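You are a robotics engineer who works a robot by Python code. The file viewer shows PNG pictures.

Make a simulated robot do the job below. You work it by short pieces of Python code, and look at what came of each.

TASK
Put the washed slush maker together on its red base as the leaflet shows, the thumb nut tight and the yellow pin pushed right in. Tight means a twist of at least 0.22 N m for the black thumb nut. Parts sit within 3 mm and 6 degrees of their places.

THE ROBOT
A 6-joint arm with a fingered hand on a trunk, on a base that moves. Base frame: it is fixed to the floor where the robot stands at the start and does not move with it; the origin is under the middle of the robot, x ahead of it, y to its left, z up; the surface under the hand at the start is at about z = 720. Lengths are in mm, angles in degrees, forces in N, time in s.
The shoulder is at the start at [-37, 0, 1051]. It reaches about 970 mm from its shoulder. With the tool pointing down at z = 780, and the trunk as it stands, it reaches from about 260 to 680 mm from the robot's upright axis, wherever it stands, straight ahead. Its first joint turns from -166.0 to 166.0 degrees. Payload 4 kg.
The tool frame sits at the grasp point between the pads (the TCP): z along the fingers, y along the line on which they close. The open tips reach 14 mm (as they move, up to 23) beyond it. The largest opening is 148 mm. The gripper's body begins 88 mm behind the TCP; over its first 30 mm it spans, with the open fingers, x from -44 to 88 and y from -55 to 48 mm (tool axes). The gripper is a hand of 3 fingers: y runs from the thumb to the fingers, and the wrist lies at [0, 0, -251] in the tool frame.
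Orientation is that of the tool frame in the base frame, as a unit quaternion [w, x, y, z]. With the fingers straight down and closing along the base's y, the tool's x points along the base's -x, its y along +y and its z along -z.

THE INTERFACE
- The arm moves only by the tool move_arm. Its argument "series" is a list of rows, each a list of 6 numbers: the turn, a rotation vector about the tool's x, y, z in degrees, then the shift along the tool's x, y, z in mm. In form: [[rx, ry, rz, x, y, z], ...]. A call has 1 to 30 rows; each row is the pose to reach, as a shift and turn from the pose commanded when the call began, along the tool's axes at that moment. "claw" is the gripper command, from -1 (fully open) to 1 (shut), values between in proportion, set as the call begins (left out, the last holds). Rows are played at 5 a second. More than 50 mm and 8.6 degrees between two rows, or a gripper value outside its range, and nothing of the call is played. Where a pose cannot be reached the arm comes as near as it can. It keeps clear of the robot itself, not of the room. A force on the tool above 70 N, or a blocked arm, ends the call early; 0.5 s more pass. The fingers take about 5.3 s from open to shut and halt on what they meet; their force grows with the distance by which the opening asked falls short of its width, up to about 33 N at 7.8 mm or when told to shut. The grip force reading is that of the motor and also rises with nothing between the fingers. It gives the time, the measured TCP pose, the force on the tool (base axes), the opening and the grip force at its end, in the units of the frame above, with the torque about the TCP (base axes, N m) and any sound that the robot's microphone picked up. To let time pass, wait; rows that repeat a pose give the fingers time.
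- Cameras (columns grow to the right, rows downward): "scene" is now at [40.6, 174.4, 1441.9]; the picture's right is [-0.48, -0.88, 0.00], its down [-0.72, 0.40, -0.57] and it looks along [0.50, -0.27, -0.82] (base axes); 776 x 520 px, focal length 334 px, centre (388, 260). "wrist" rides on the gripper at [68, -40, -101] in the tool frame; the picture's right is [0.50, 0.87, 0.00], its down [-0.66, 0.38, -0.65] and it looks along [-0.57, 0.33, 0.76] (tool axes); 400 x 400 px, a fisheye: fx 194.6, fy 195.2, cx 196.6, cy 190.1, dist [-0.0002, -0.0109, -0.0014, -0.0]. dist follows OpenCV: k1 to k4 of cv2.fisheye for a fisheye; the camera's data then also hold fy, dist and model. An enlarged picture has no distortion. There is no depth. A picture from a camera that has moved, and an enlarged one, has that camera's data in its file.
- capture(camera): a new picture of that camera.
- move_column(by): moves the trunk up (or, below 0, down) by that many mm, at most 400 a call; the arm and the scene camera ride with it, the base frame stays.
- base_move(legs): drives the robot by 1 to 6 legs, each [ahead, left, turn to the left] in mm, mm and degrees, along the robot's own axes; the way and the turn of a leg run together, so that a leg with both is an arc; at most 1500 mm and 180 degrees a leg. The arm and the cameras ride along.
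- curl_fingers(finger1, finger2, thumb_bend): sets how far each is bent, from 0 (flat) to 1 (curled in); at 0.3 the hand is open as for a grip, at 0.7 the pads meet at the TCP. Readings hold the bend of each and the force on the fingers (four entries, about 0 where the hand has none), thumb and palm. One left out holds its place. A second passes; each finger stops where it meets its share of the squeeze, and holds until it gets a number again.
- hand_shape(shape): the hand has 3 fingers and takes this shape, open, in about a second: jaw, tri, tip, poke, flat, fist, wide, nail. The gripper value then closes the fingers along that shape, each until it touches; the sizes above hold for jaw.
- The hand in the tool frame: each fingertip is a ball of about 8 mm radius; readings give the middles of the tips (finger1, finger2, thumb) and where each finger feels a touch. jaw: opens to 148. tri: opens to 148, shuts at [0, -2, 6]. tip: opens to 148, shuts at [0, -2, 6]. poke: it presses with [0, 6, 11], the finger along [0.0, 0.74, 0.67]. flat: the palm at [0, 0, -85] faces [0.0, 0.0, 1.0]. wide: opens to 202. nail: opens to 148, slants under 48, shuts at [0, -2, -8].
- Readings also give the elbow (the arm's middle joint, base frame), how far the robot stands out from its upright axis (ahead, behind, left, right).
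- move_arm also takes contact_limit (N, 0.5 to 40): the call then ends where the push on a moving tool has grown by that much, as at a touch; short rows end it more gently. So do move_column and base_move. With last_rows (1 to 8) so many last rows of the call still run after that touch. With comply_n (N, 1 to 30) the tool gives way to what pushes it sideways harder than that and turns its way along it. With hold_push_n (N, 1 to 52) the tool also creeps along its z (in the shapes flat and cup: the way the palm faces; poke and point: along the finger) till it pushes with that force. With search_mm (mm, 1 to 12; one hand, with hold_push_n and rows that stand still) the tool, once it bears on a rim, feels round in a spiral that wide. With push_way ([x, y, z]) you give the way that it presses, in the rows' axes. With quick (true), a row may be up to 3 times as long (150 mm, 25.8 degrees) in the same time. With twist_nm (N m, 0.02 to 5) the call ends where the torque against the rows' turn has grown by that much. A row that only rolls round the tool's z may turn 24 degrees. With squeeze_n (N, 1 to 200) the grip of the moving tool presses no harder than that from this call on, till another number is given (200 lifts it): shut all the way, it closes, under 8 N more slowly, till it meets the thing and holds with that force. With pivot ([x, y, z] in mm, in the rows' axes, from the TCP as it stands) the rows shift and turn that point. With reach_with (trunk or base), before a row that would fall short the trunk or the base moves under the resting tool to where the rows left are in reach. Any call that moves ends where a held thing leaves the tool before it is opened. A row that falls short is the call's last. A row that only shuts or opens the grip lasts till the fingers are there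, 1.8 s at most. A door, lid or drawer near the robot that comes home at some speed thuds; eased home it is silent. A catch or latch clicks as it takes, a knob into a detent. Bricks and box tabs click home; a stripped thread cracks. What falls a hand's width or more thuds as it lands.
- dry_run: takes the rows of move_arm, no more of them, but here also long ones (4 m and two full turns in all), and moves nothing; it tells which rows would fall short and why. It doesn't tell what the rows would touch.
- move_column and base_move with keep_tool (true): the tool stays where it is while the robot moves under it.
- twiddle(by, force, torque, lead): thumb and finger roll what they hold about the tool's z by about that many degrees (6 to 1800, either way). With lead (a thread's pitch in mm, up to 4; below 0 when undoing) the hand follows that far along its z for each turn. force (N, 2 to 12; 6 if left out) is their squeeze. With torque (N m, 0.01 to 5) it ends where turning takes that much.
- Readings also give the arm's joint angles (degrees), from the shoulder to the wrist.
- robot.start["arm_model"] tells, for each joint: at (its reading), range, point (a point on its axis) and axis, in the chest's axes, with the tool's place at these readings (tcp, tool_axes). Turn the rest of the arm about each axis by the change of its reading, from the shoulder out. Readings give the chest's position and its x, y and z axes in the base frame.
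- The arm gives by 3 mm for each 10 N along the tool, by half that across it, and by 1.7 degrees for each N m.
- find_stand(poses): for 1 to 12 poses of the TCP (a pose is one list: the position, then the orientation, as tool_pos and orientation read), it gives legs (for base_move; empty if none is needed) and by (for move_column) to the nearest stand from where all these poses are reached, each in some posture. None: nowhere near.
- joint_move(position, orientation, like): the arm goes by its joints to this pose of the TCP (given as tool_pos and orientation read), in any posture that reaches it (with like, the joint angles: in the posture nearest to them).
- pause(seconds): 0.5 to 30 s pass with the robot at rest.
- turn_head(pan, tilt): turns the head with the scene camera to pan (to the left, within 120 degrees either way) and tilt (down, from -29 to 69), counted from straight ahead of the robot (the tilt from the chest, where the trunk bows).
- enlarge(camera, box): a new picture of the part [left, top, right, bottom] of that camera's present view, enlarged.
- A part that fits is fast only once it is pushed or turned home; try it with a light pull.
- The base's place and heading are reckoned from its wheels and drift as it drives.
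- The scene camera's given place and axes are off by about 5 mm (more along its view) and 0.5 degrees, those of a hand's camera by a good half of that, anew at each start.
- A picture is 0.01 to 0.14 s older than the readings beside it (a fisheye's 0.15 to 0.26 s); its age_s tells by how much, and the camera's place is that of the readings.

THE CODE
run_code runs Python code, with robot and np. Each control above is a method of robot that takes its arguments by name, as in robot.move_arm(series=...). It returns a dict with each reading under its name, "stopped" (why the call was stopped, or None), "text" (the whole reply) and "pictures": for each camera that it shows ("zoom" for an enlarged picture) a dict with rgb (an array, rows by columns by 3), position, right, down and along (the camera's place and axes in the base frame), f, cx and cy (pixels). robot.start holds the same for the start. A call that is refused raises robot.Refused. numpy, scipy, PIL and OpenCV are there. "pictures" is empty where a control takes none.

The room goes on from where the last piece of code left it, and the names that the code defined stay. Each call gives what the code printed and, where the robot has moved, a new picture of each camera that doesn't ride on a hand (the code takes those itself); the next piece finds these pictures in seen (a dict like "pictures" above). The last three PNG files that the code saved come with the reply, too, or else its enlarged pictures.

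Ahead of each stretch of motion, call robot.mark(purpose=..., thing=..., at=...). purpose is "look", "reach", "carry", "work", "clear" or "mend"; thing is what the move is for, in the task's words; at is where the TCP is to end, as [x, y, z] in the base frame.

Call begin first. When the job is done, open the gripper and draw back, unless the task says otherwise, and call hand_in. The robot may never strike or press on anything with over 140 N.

Request:
begin()

```text
The code runs in /workdir/runs/start0.
time: 0.0
tool_pos: [330.6, -95.5, 1186.2]
orientation: [0.0, 0.0, 1.0, 0.0]
force: [-0.4, -0.8, 0.5]
torque: [0.02, -0.03, 0.0]
opening: 148.1
grip_force: 0.1
shape: jaw
bend: [0.3, 0.3, 0.3]
finger forces: [0.0, 0.0, 0.1, 0.0, 0.1, 0.0]
fingertips: [[70.8, 41.0, 6.2], [-71.6, 40.9, 5.2], [0.0, -81.6, 6.6]]
joint angles: [18.2, -10.5, 0.0, 95.2, 3.2, 85.6, -108.2]
elbow: [0.7, 9.7, 1424.3]
trunk travel left (down, up): [-203.0, 114.0]
robot x, y, heading: [1.6, -1.8, 0.1]
stands out: [414.0, 308.0, 354.0, 260.0]
chest position: [-66.8, -0.6, 1056.7]
chest axes: [[0.9841, 0.0, -0.1778], [0.0, 1.0, 0.0], [0.1778, 0.0, 0.9841]]
head pan, tilt: [-28.8, 55.3]
at 0 s; pictures: scene
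```

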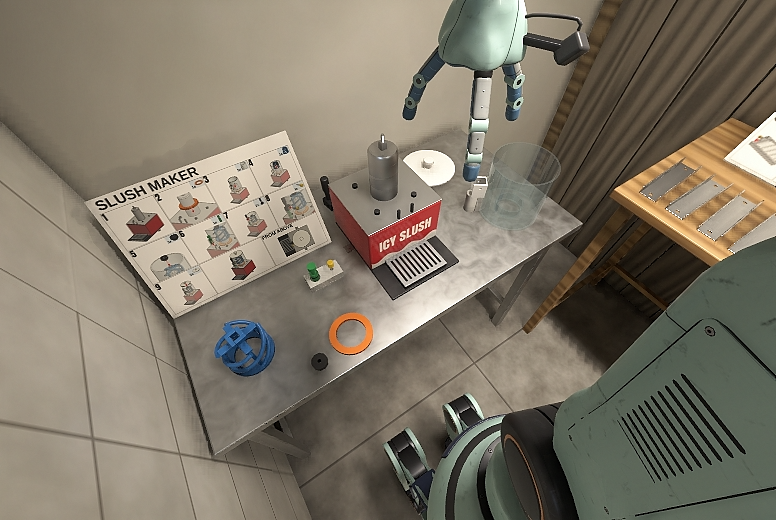

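```python
from PIL import Image
import os
def save(p,name,scale=1):
    im=Image.fromarray(p['rgb'] if isinstance(p,dict) else p)
    if scale!=1: im=im.resize((int(im.width*scale),int(im.height*scale)),Image.LANCZOS)
    im.save(name)
print(robot.start.keys())
print(robot.start['arm_model'])
r=robot.enlarge(camera='scene',box=[80,120,340,320])
z=r['pictures']['zoom'];print(z['rgb'].shape, {k:v for k,v in z.items() if k!='rgb'})
save(z,'leaf.png')
print(r['text'])
```

```text
dict_keys(['stopped', 'text', 'time', 'tool_pos', 'orientation', 'force', 'torque', 'opening', 'grip_force', 'shape', 'bend', 'finger forces', 'fingertips', 'joint angles', 'elbow', 'trunk travel left (down, up)', 'robot x, y, heading', 'stands out', 'chest position', 'chest axes', 'head pan, tilt', 'pictures', 'arm_model'])
{'at': [18.19, -10.5, 0.0, 95.17, 3.19, 85.59, -108.16], 'range': [[-164.0, 164.0], [-84.0, 118.0], [0.0, 0.0], [2.0, 147.0], [-164.0, 164.0], [-115.0, 115.0], [-172.0, 172.0]], 'point': [[30.0, 0.0, -167.5], [30.0, 0.0, 0.0], [10.6, 6.4, 110.4], [0.7, 9.6, 375.1], [102.0, -23.6, 423.2], [324.3, -96.7, 445.0], [336.7, -96.7, 376.1]], 'axis': [[0.0, 0.0, -1.0], [0.3121, 0.95, 0.0], [0.0, 0.0, 0.0], [0.3121, 0.95, 0.0], [0.9459, -0.3108, 0.0928], [0.3067, 0.9502, 0.0554], [0.1779, -0.0001, -0.984]], 'slides': [False, False, False, False, False, False, False], 'tcp': [368.9, -96.7, 198.3], 'tool_axes': [[-0.984, 0.0001, -0.1779], [0.0001, 1.0, -0.0001], [0.1779, -0.0001, -0.984]]}
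(520, 776, 3) {'position': array([  40.6,  174.4, 1441.9]), 'right': array([-0.4821, -0.8761,  0.    ]), 'down': array([-0.7202,  0.3963, -0.5695]), 'along': array([ 0.4989, -0.2745, -0.822 ]), 'f': 867.0, 'cx': 850.8, 'cy': 364.0, 'age_s': 0.029}
2.60 times; it has an f, cx and cy of its own
at 0 s; pictures: leaf.png
```

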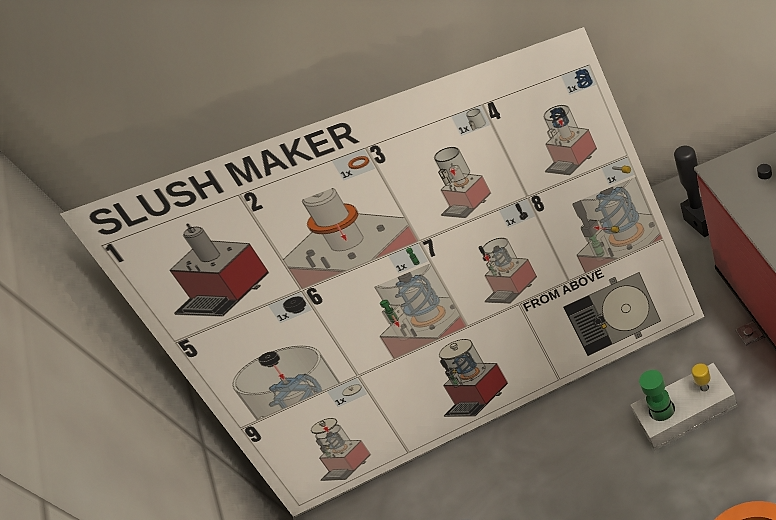

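```python
def zoom(box,name=None,cam='scene',scale=1):
    r=robot.enlarge(camera=cam,box=[int(round(b)) for b in box])
    z=r['pictures']['zoom']
    if name: save(z,name,scale)
    return z
z1=zoom([100,175,230,262],'a.png',scale=1.6)
z2=zoom([195,145,325,232],'b.png',scale=1.6)
z3=zoom([125,220,255,307],'c.png',scale=1.6)
```

```text
at 0 s; pictures: a.png, b.png, c.png
```

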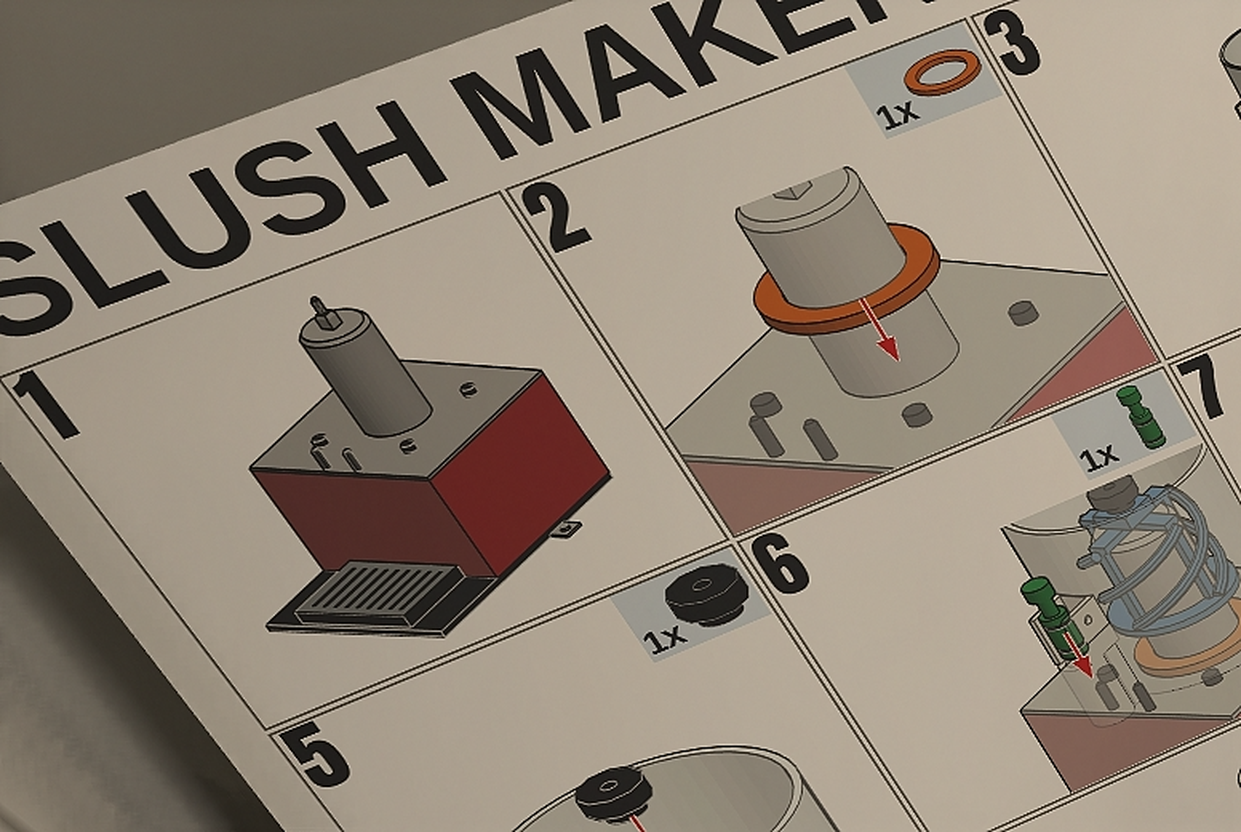

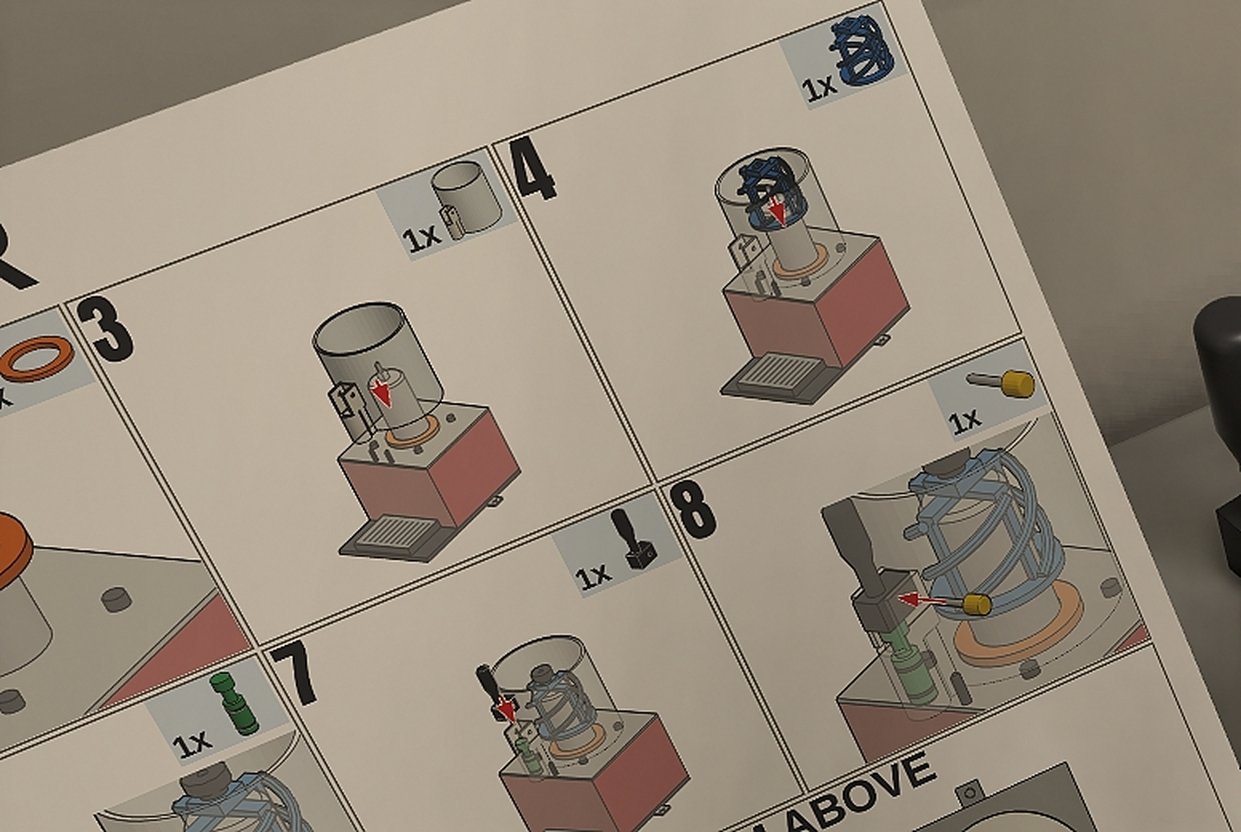

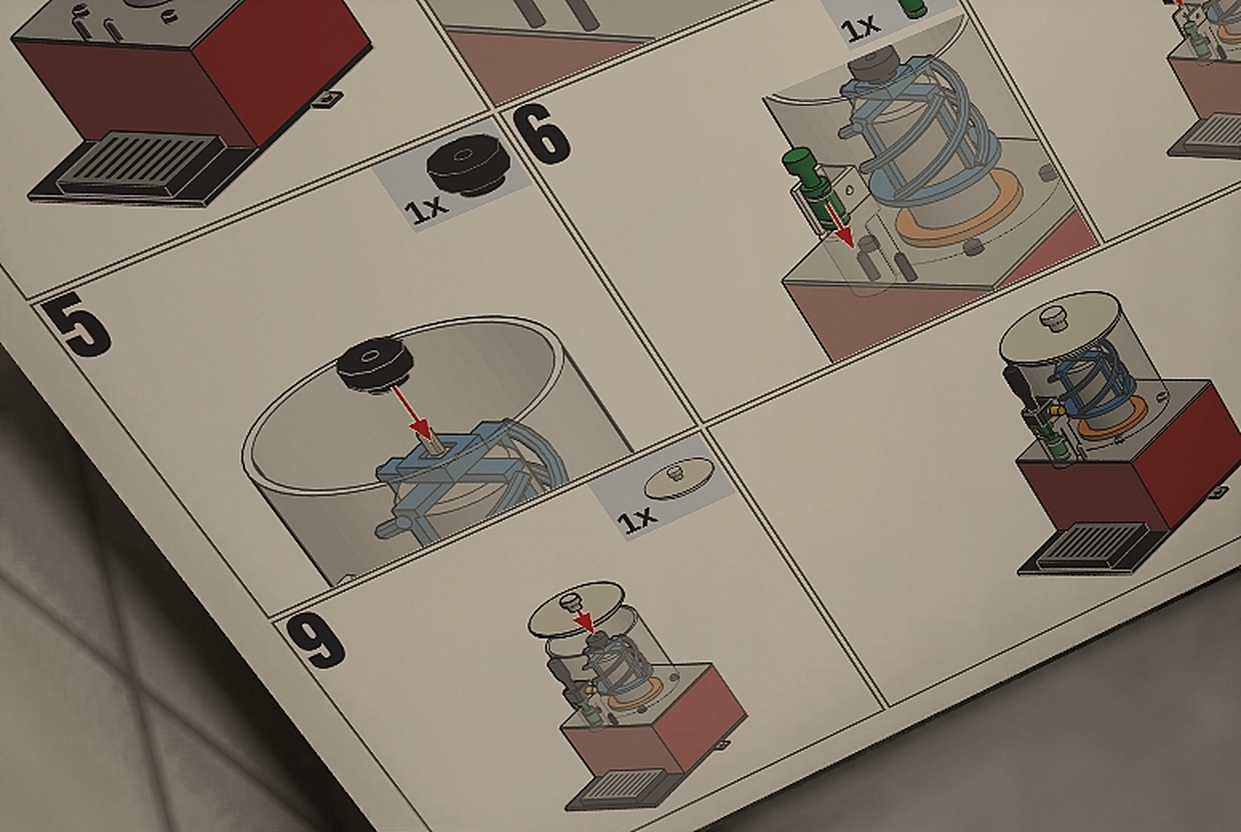

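```python
z1=zoom([215,200,345,287],'a.png',scale=1.6)
z2=zoom([315,125,445,212],'b.png',scale=1.6)
z3=zoom([330,180,460,267],'c.png',scale=1.6)
```

```text
at 0 s; pictures: a.png, b.png, c.png
```

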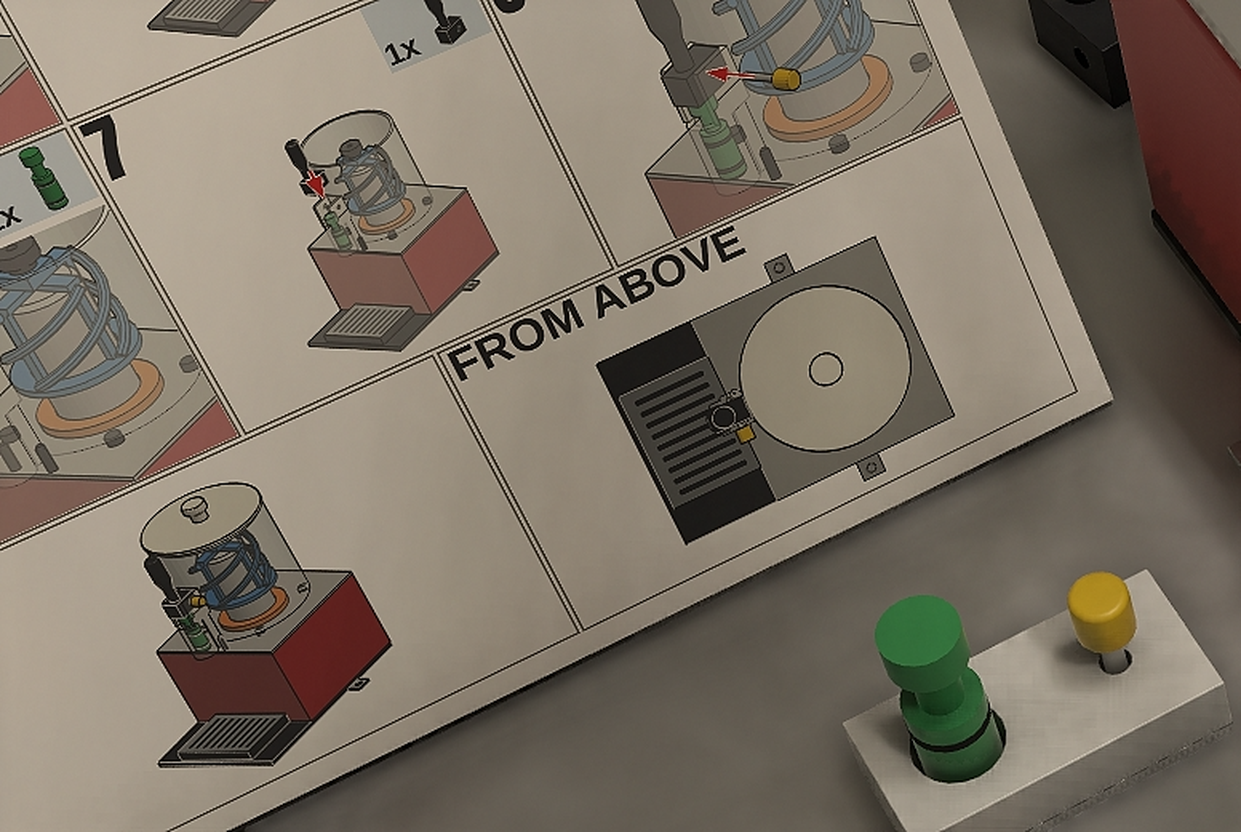

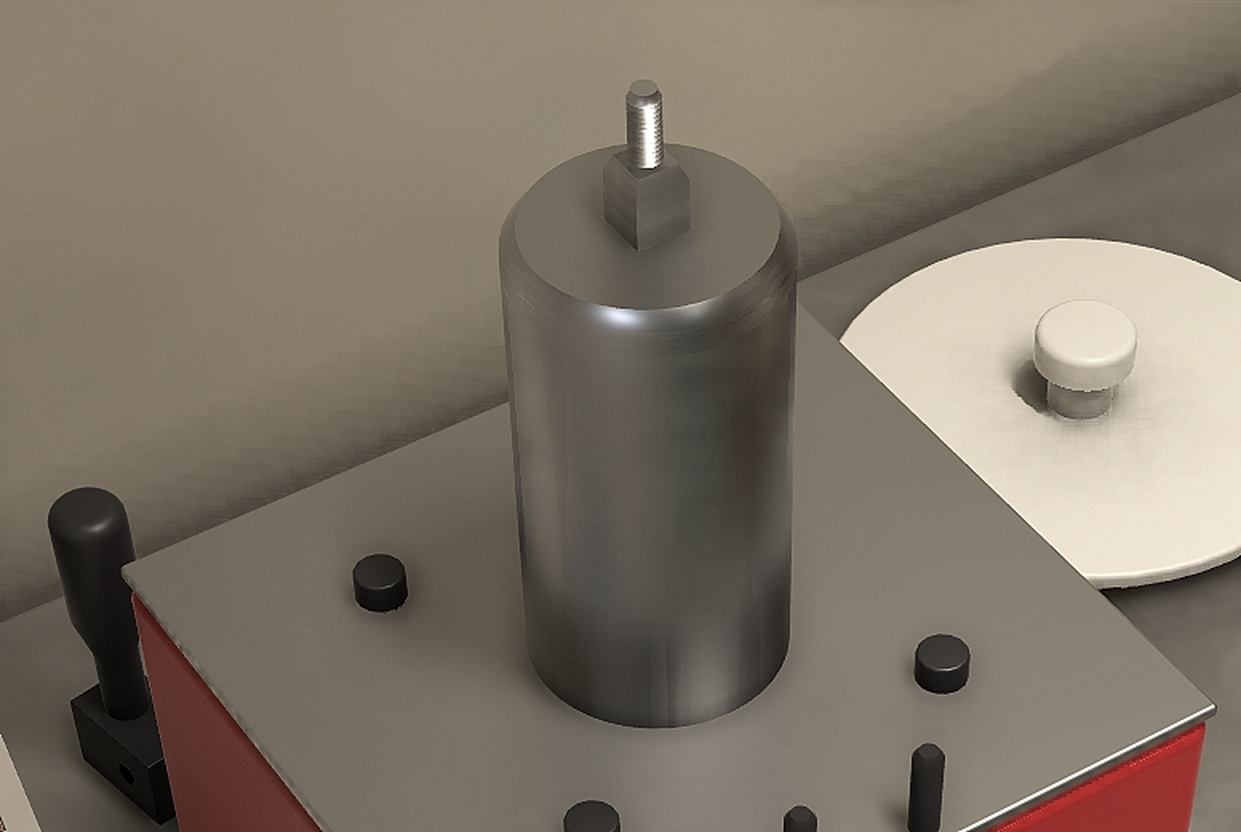

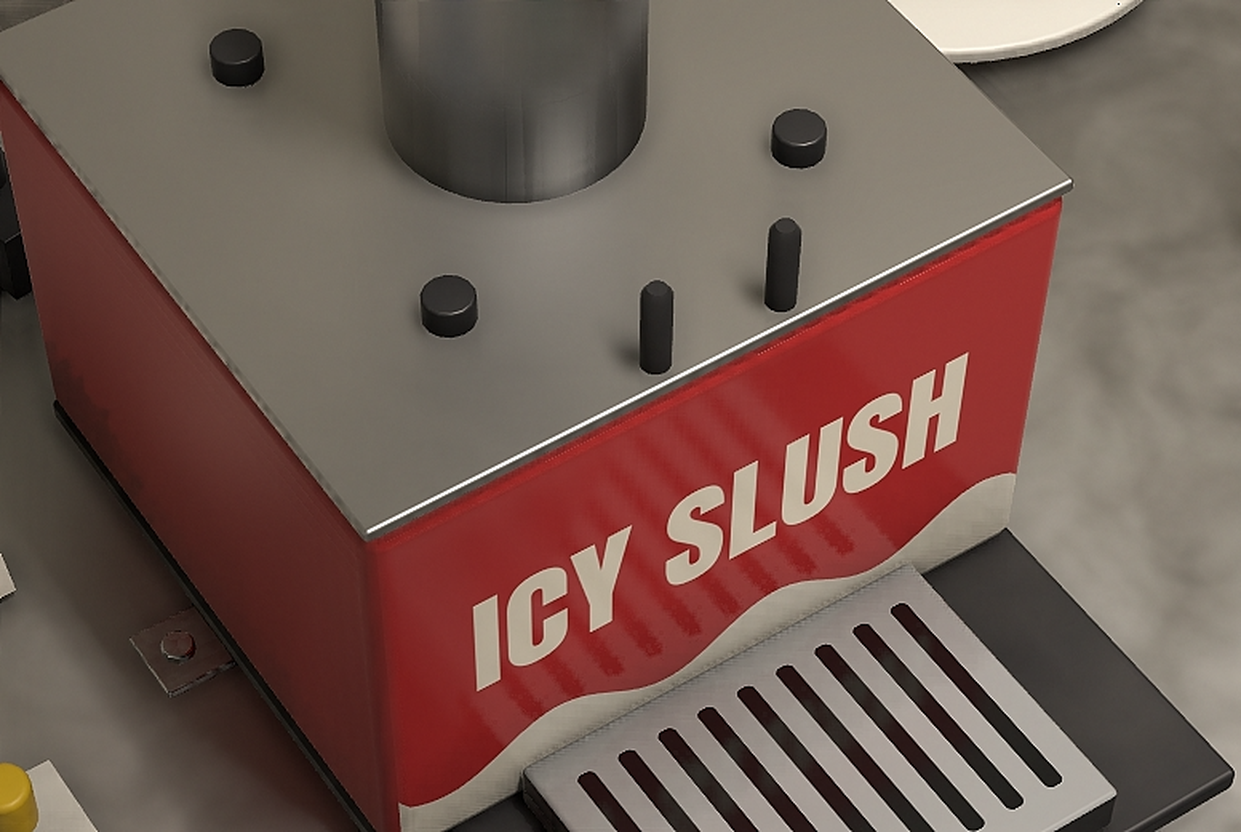

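```python
z1=zoom([440,135,580,229],'a.png',scale=1.6)
z2=zoom([190,305,320,392],'b.png',scale=1.6)
z3=zoom([270,245,400,332],'c.png',scale=1.6)
```

```text
at 0 s; pictures: a.png, b.png, c.png
```

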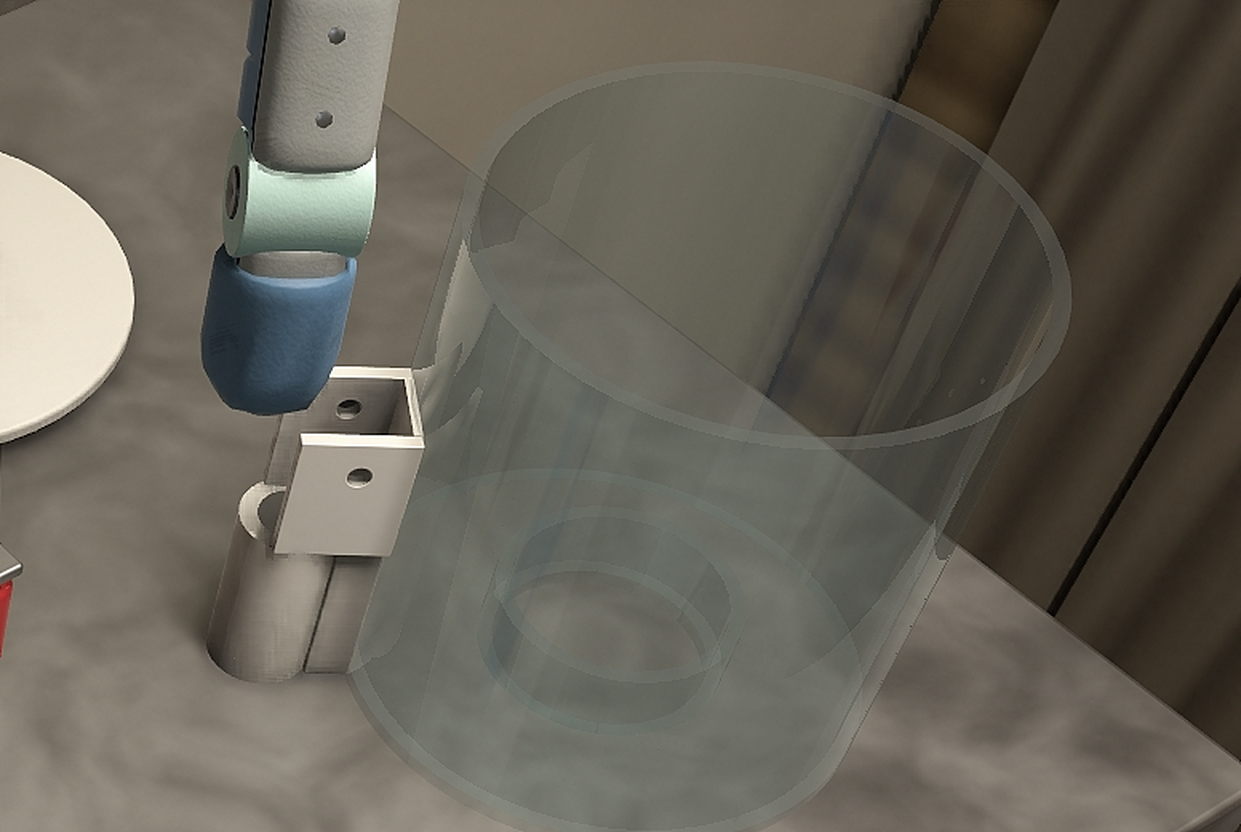

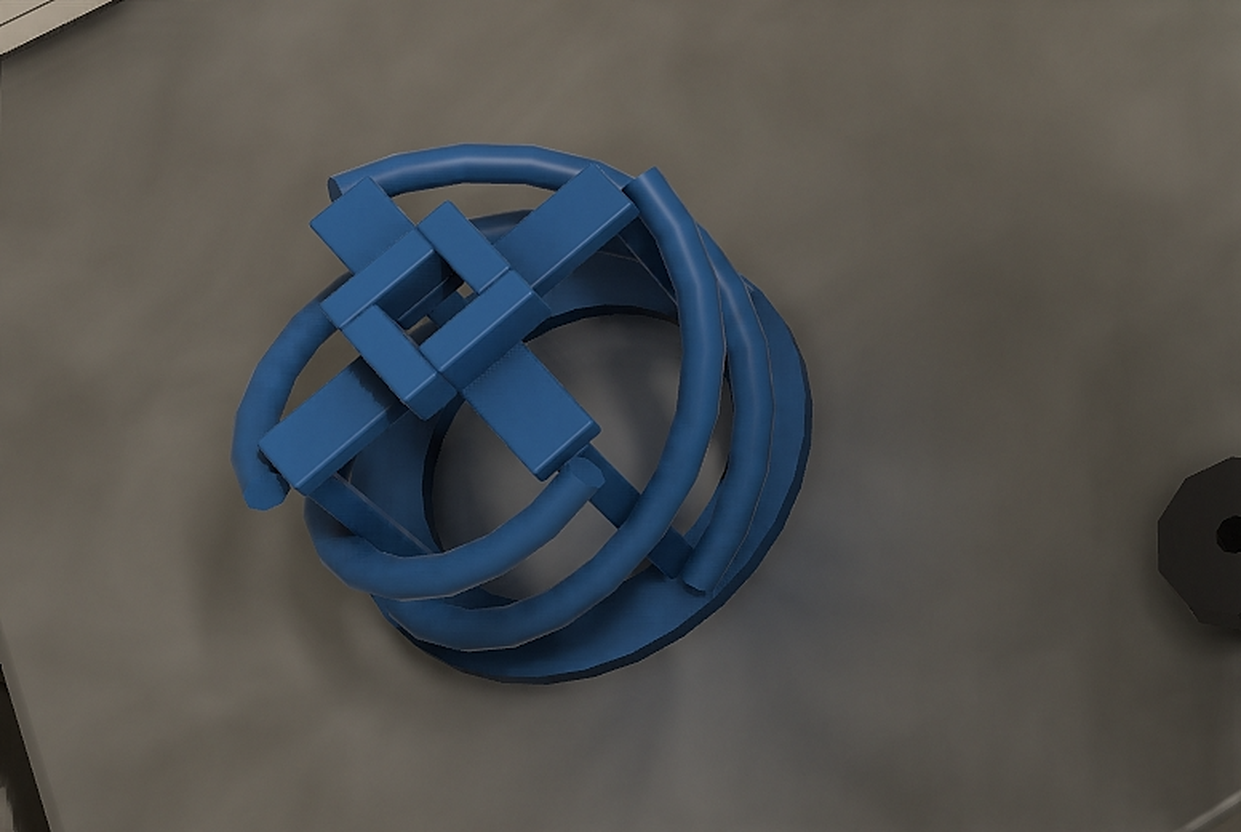

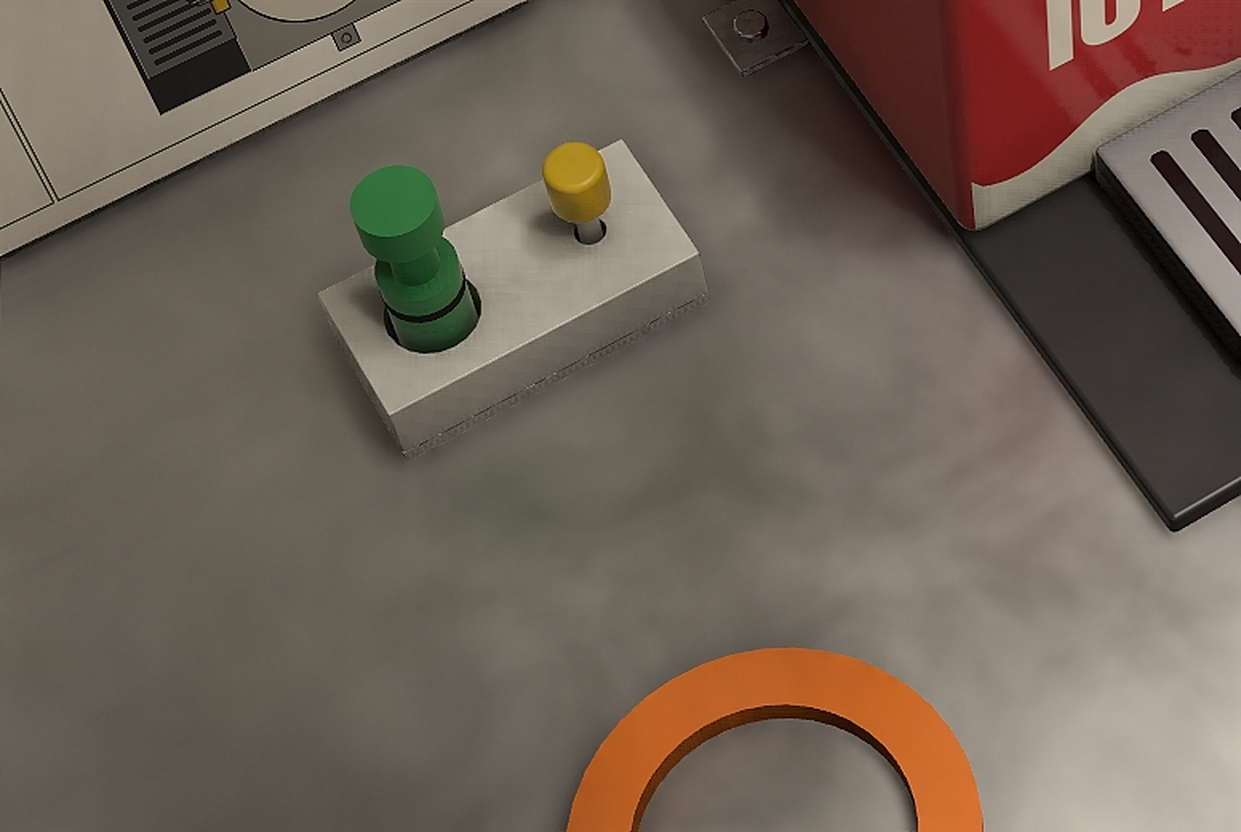

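```python
z1=zoom([275,300,405,387],'a.png',scale=1.6)
r=robot.capture(camera='wrist');w=r['pictures']['wrist'];save(w,'b.png',2.2)
print({k:v for k,v in w.items() if k!='rgb'})
```

```text
{'position': array([ 263. , -137.9, 1288.6]), 'right': array([-4.986e-01,  8.668e-01,  1.000e-04]), 'down': array([0.6555, 0.377 , 0.6543]), 'along': array([ 0.567 ,  0.3263, -0.7563]), 'f': 194.6, 'cx': 196.6, 'cy': 190.1, 'fy': 195.2, 'dist': array([-0.0002, -0.0109, -0.0014, -0.    ]), 'model': 'fisheye', 'age_s': 0.205}
at 0 s; pictures: a.png, b.png
```

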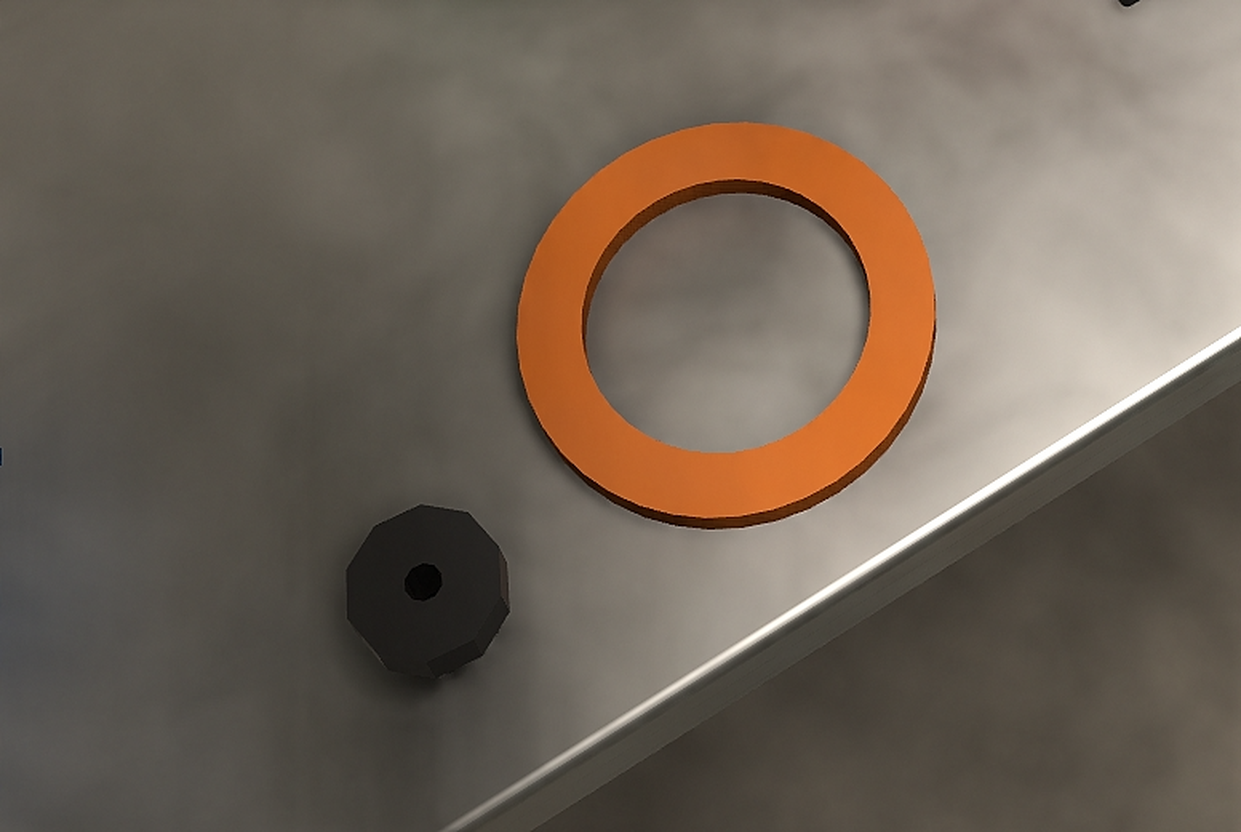

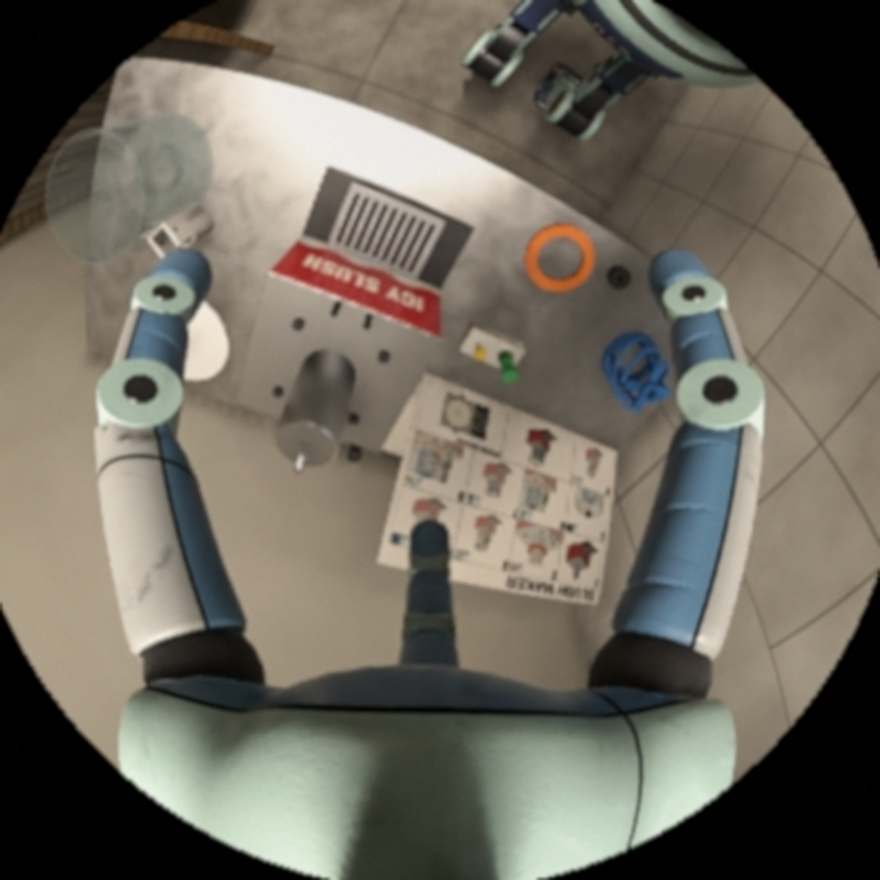

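```python
W1=zoom([100,110,210,220],'a.png','wrist',2.4)
print(W1['rgb'].shape,{k:v for k,v in W1.items() if k!='rgb'})
W2=zoom([200,90,310,200],'b.png','wrist',2.4)
W3=zoom([15,40,115,140],'c.png','wrist',2.4)
```

```text
(400, 400, 3) {'position': array([ 263. , -137.9, 1288.6]), 'right': array([-4.986e-01,  8.668e-01,  1.000e-04]), 'down': array([0.6555, 0.377 , 0.6543]), 'along': array([ 0.567 ,  0.3263, -0.7563]), 'f': 612.2, 'cx': 355.1, 'cy': 295.0, 'age_s': 0.205}
at 0 s; pictures: a.png, b.png, c.png
```

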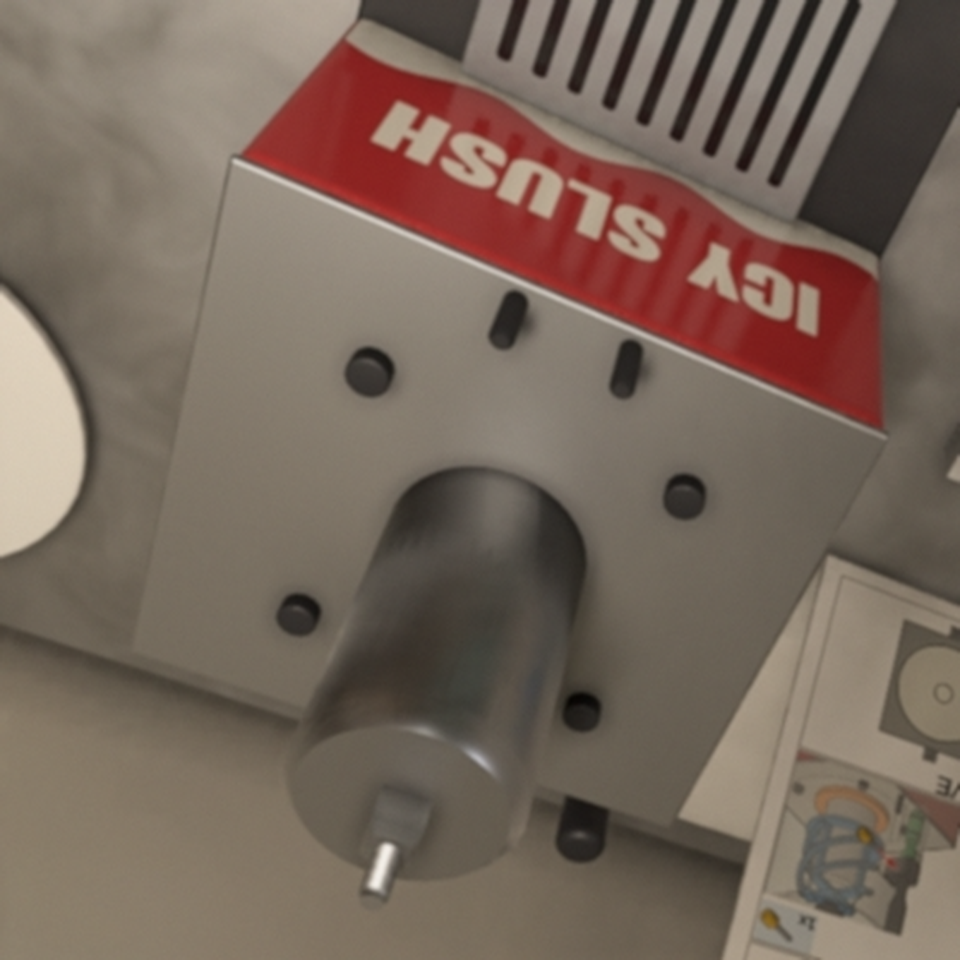

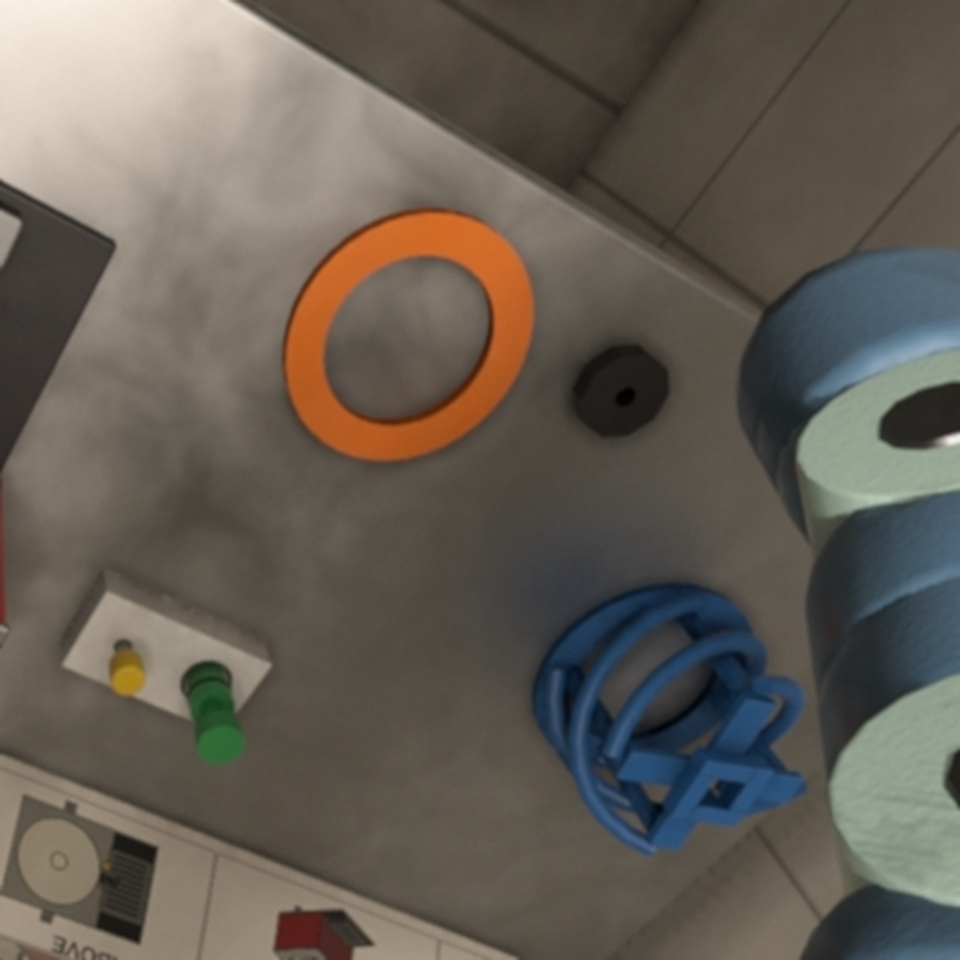

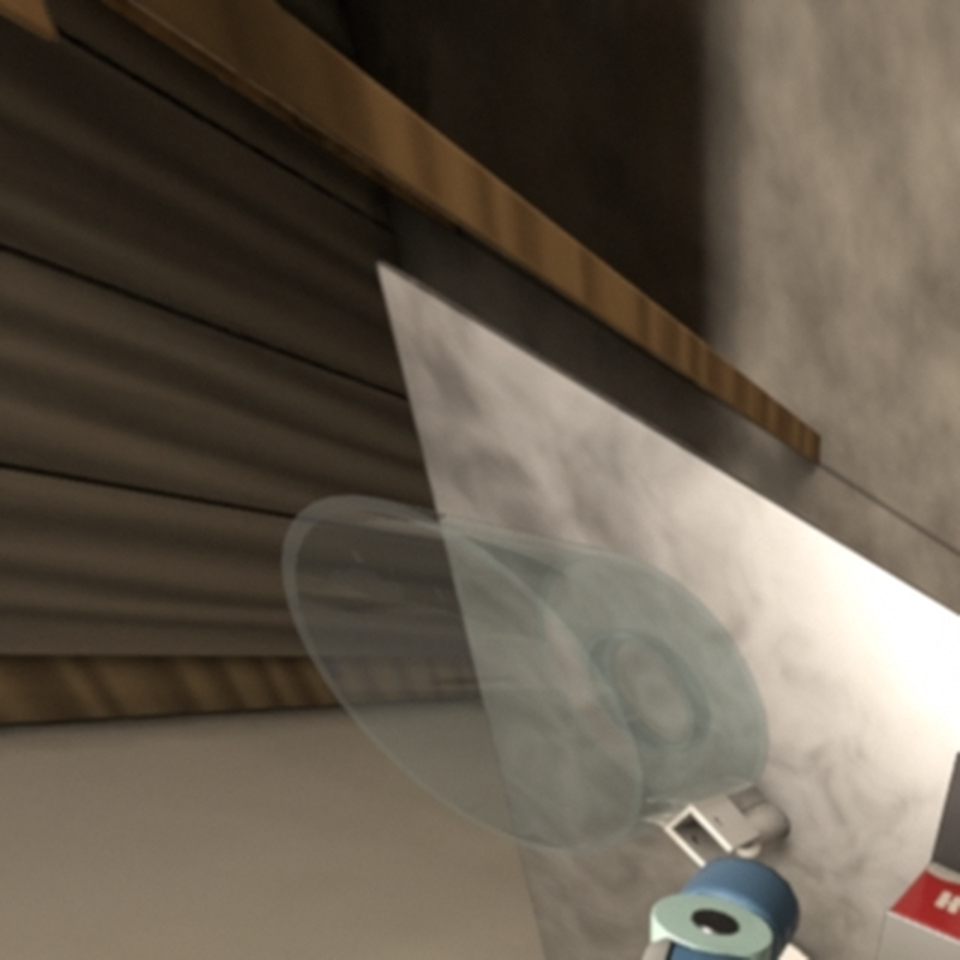

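```python
import cv2
from scipy.spatial.transform import Rotation as Rot
from scipy.optimize import least_squares
np.set_printoptions(precision=2,suppress=True,linewidth=160)
def Z(box,name=None,cam='scene',scale=None):
    if scale is None: scale=1.6 if cam=='scene' else 2.4
    z=zoom(box,name,cam,scale); z['s']=scale; return z
for w_ in (W1,W2,W3): w_['s']=2.4
S_shaft=Z([315,125,445,212]);S_base=Z([330,180,460,267]);S_bowl=Z([440,135,580,229]);S_aug=Z([190,305,320,392]);S_blk=Z([270,245,400,332]);S_ring=Z([275,300,405,387])
def ray(p,uv):
    s=p.get('s',1);u,v=uv[0]/s,uv[1]/s
    x=(u-p['cx'])/p['f'];y=(v-p['cy'])/p.get('fy',p['f'])
    if p.get('model')=='fisheye':
        td=np.hypot(x,y);t=td;k=p['dist']
        for _ in range(20): t=td/(1+k[0]*t**2+k[1]*t**4+k[2]*t**6+k[3]*t**8)
        d=np.array([np.sin(t)*x/td,np.sin(t)*y/td,np.cos(t)])
    else: d=np.array([x,y,1.])
    d=d[0]*np.array(p['right'])+d[1]*np.array(p['down'])+d[2]*np.array(p['along'])
    return np.array(p['position'],float),d/np.linalg.norm(d)
def proj(p,X):
    X=np.asarray(X,float);d=X-np.array(p['position'])
    c=np.stack([d@p['right'],d@p['down'],d@p['along']],-1)
    if p.get('model')=='fisheye':
        r=np.hypot(c[...,0],c[...,1]);t=np.arctan2(r,c[...,2]);k=p['dist'];td=t*(1+k[0]*t**2+k[1]*t**4+k[2]*t**6)
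        x=td*c[...,0]/r;y=td*c[...,1]/r
    else: x=c[...,0]/c[...,2];y=c[...,1]/c[...,2]
    return np.stack([x*p['f']+p['cx'],y*p.get('fy',p['f'])+p['cy']],-1)*p.get('s',1)
def onz(p,uv,z):
    o,d=ray(p,uv);return o+d*(z-o[2])/d[2]
def tri(*obs):
    A=np.zeros((3,3));b=np.zeros(3);R=[ray(p,uv) for p,uv in obs]
    for o,d in R:
        M=np.eye(3)-np.outer(d,d);A+=M;b+=M@o
    X=np.linalg.solve(A,b)
    return X,np.array([np.linalg.norm(np.cross(X-o,d)) for o,d in R])
F0={'tip':[(S_shaft,(644,87)),(W1,(373,899))],
'padFL':[(S_base,(448,293)),(W1,(684,501))],
'padFR':[(S_base,(799,125)),(W1,(368,376))],
'padBL':[(S_base,(236,45)),(W1,(581,716))],
'postL':[(S_base,(657,288)),(W1,(623,388))],
'postR':[(S_base,(785,226)),(W1,(502,339))],
'cFL':[(S_base,(366,531)),(W1,(887,436))],
'cFR':[(S_base,(1073,181)),(W1,(233,158))],
'cBL':[(S_shaft,(122,567)),(W1,(676,825))],
'pin':[(S_blk,(574,166)),(W2,(127,680))],
'plg':[(S_blk,(394,201)),(W2,(221,745))],
'nut':[(S_ring,(423,581)),(W2,(625,397))],
'blk1':[(S_blk,(392,413)),(W2,(271,665))],
'blk2':[(S_blk,(622,141)),(W2,(63,663))],
'aug':[(S_aug,(425,300)),(W2,(724,794))],
'tray':[(S_blk,(1175,520)),(W2,(115,246))],
'hand':[(S_shaft,(86,510)),(W1,(580,843))],
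}
for k,v in F0.items(): print(k,*tri(*v))
save(np.zeros((8,8,3),np.uint8),'a.png')
```

```text
tip [ 570.   -102.98 1032.54] [2.44 2.44]
padFL [514.31 -55.74 883.27] [2.39 2.39]
padFR [ 522.22 -158.5   882.99] [2.12 2.12]
padBL [615.33 -48.35 884.26] [2.74 2.74]
postL [477.59 -91.64 900.35] [2.09 2.09]
postR [ 480.81 -128.1   899.72] [2.17 2.17]
cFL [465.16  -8.34 874.7 ] [2.37 2.37]
cFR [ 481.01 -213.44  873.27] [2.47 2.47]
cBL [652.09   7.1  880.76] [3.01 3.01]
pin [505.38  79.68 782.77] [3.3 3.3]
plg [501.42 124.93 805.3 ] [3.55 3.55]
nut [307.68 193.47 751.16] [2.71 2.71]
blk1 [477.93 144.84 755.62] [3.64 3.64]
blk2 [526.89  61.19 753.59] [3.16 3.16]
aug [401.9  316.99 829.07] [3.25 3.25]
tray [366.28 -15.86 735.54] [2.81 2.81]
hand [730.44  -7.53 832.44] [2.84 2.84]
at 0 s; pictures: a.png
```

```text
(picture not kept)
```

```python
os.remove('a.png')
CAL={'scene':np.zeros(6),'wrist':np.zeros(6)}
for p in (S_shaft,S_base,S_bowl,S_aug,S_blk,S_ring): p['cam']='scene'
for p in (W1,W2,W3): p['cam']='wrist'
def Z(box,name=None,cam='scene',scale=None):
    if scale is None: scale=1.6 if cam=='scene' else 2.4
    z=zoom(box,name,cam,scale); z['s']=scale; z['cam']=cam; return z
def cap(cam,name=None,scale=None):
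    if scale is None: scale=1.6 if cam=='scene' else 2.4
    p=robot.capture(camera=cam)['pictures'][cam];p['s']=scale;p['cam']=cam
    if name: save(p,name,scale)
    return p
def campose(p,cal=None):
    e=(cal or CAL)[p['cam']]
    R=np.stack([p['right'],p['down'],p['along']],1)
    U,_,Vt=np.linalg.svd(R);R=U@Vt
    return np.array(p['position'],float)+R@e[:3], R@Rot.from_rotvec(np.radians(e[3:])).as_matrix()
def ray(p,uv,cal=None):
    s=p.get('s',1);u,v=uv[0]/s,uv[1]/s
    x=(u-p['cx'])/p['f'];y=(v-p['cy'])/p.get('fy',p['f'])
    if p.get('model')=='fisheye':
        td=np.hypot(x,y)+1e-12;t=td;k=p['dist']
        for _ in range(20): t=td/(1+k[0]*t**2+k[1]*t**4+k[2]*t**6+k[3]*t**8)
        d=np.array([np.sin(t)*x/td,np.sin(t)*y/td,np.cos(t)])
    else: d=np.array([x,y,1.])
    o,R=campose(p,cal);d=R@d
    return o,d/np.linalg.norm(d)
def proj(p,X,cal=None):
    o,R=campose(p,cal);c=(np.asarray(X,float)-o)@R
    if p.get('model')=='fisheye':
        r=np.hypot(c[...,0],c[...,1]);t=np.arctan2(r,c[...,2]);k=p['dist'];td=t*(1+k[0]*t**2+k[1]*t**4+k[2]*t**6)
        x=td*c[...,0]/r;y=td*c[...,1]/r
    else: x=c[...,0]/c[...,2];y=c[...,1]/c[...,2]
    return np.stack([x*p['f']+p['cx'],y*p.get('fy',p['f'])+p['cy']],-1)*p.get('s',1)
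def BA(F,extra=None,verbose=True):
    names=list(F);X0=np.array([tri(*F[k])[0] for k in names])
    def res(v):
        cal={'scene':v[:6],'wrist':v[6:12]};X=v[12:].reshape(-1,3);r=[]
        for k,x in zip(names,X):
            for p,uv in F[k]:
                dist=np.linalg.norm(x-p['position'])
                sg=np.hypot(2.0,0.3*p['f']*p['s']/dist)
                r+=list((proj(p,x,cal)-uv)/sg)
        r+=list(v[:6]/[4,4,7,.4,.4,.4]);r+=list(v[6:12]/[2.2,2.2,3.5,.25,.25,.25])
        if extra: r+=list(extra(dict(zip(names,X))))
        return np.array(r)
    s=least_squares(res,np.r_[CAL['scene'],CAL['wrist'],X0.ravel()],loss='soft_l1',f_scale=1.5)
    CAL['scene']=s.x[:6];CAL['wrist']=s.x[6:12]
    sd=np.sqrt(np.diag(np.linalg.inv(s.jac.T@s.jac)))
    P=dict(zip(names,s.x[12:].reshape(-1,3)))
    if verbose:
        print('scene',CAL['scene'],sd[:6]);print('wrist',CAL['wrist'],sd[6:12])
        for i,k in enumerate(names): print(k,P[k],'sd',sd[12+3*i:15+3*i],'px',np.array([np.linalg.norm(proj(p,P[k])-uv) for p,uv in F[k]]).round(1))
    return P
def ex0(P):
    return [(P['padFL'][2]-P['padFR'][2])/.3,(P['padFL'][2]-P['padBL'][2])/.3,(P['cFL'][2]-P['cFR'][2])/.3,(P['cFL'][2]-P['cBL'][2])/.5,(P['postL'][2]-P['postR'][2])/.3,(P['blk1'][2]-P['blk2'][2])/.3,
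      *((P['tip'][:2]-(P['padBL'][:2]+P['padFR'][:2])/2)/.3)]
P=BA(F0,ex0)
def circ(p,pts,z):
    Q=np.array([onz(p,uv,z)[:2] for uv in pts])
    s=least_squares(lambda v:np.linalg.norm(Q-v[:2],axis=1)-v[2],np.r_[Q.mean(0),30]);return s.x,np.abs(s.fun).max()
for zz in (727,735):
  print('ring out',circ(S_ring,[(735,122),(517,328),(935,305),(715,518),(585,185),(870,455)],zz))
  print('ring in',circ(S_ring,[(735,180),(582,322),(870,305),(720,453)],zz))
zd=P['cFL'][2]
print('cyl',circ(S_base,[(385,130),(516,203),(646,125),(440,184),(600,177)],zd))
print('tab',onz(S_base,(172,696),720),onz(S_blk,(405,457),720),onz(S_blk,(405,457),725))
```

```text
scene [ 0.84 -1.74 -4.45 -0.07 -0.37  0.16] [3.24 3.38 6.12 0.25 0.23 0.21]
wrist [ 0.29 -0.32  1.41  0.18 -0.09 -0.03] [2.2  2.04 3.26 0.21 0.22 0.2 ]
tip [ 573.96 -102.97 1030.3 ] sd [6.56 2.75 5.61] px [1.1 0.6]
padFL [518.5  -55.07 878.93] sd [5.74 2.79 8.09] px [0.6 0.7]
padFR [ 526.19 -158.65  878.93] sd [5.86 3.   8.1 ] px [0.7 1.1]
padBL [621.65 -47.46 878.92] sd [7.35 2.97 8.1 ] px [0.4 0.5]
postL [480.9  -91.29 896.82] sd [5.14 2.67 7.63] px [1. 1.]
postR [ 483.67 -127.9   896.81] sd [5.19 2.77 7.63] px [0.4 0.5]
cFL [468.12  -7.17 871.53] sd [5.04 2.98 8.2 ] px [1.1 1.4]
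cFR [ 482.94 -213.23  871.49] sd [5.33 3.57 8.21] px [2.  1.5]
cBL [662.51   8.32 871.76] sd [8.19 3.53 8.23] px [2.2 3.5]
pin [510.4   82.16 775.74] sd [ 5.97  4.14 10.18] px [0.5 0.8]
plg [506.42 127.97 798.4 ] sd [5.87 4.72 9.71] px [0.9 1.5]
nut [310.2  197.5  743.47] sd [ 3.6   5.63 10.62] px [0.1 0.2]
blk1 [483.25 148.4  746.8 ] sd [ 5.63  5.09 10.76] px [0.9 1.7]
blk2 [531.92  63.59 746.78] sd [ 6.37  3.99 10.76] px [0.5 0.7]
aug [406.3  323.37 821.53] sd [4.65 7.81 9.46] px [0.  0.1]
tray [368.93 -14.66 729.23] sd [ 4.02  3.02 10.71] px [0.5 0.6]
hand [740.27  -6.03 824.81] sd [10.29  3.61 10.07] px [0.9 1.3]
ring out (array([341.57, 110.08,  49.82]), np.float64(0.23066745184254955))
ring in (array([341.64, 110.21,  34.38]), np.float64(0.037940107784038446))
ring out (array([338.21, 110.79,  49.27]), np.float64(0.22810288428852488))
ring in (array([338.28, 110.92,  34.  ]), np.float64(0.03751828853889805))
cyl (array([ 574.37, -103.4 ,   34.11]), np.float64(0.6579553767577195))
tab [554.58  20.04 720.  ] [486.07 149.09 720.  ] [482.99 149.26 725.  ]
at 0 s; pictures: none, as the robot has not moved
```

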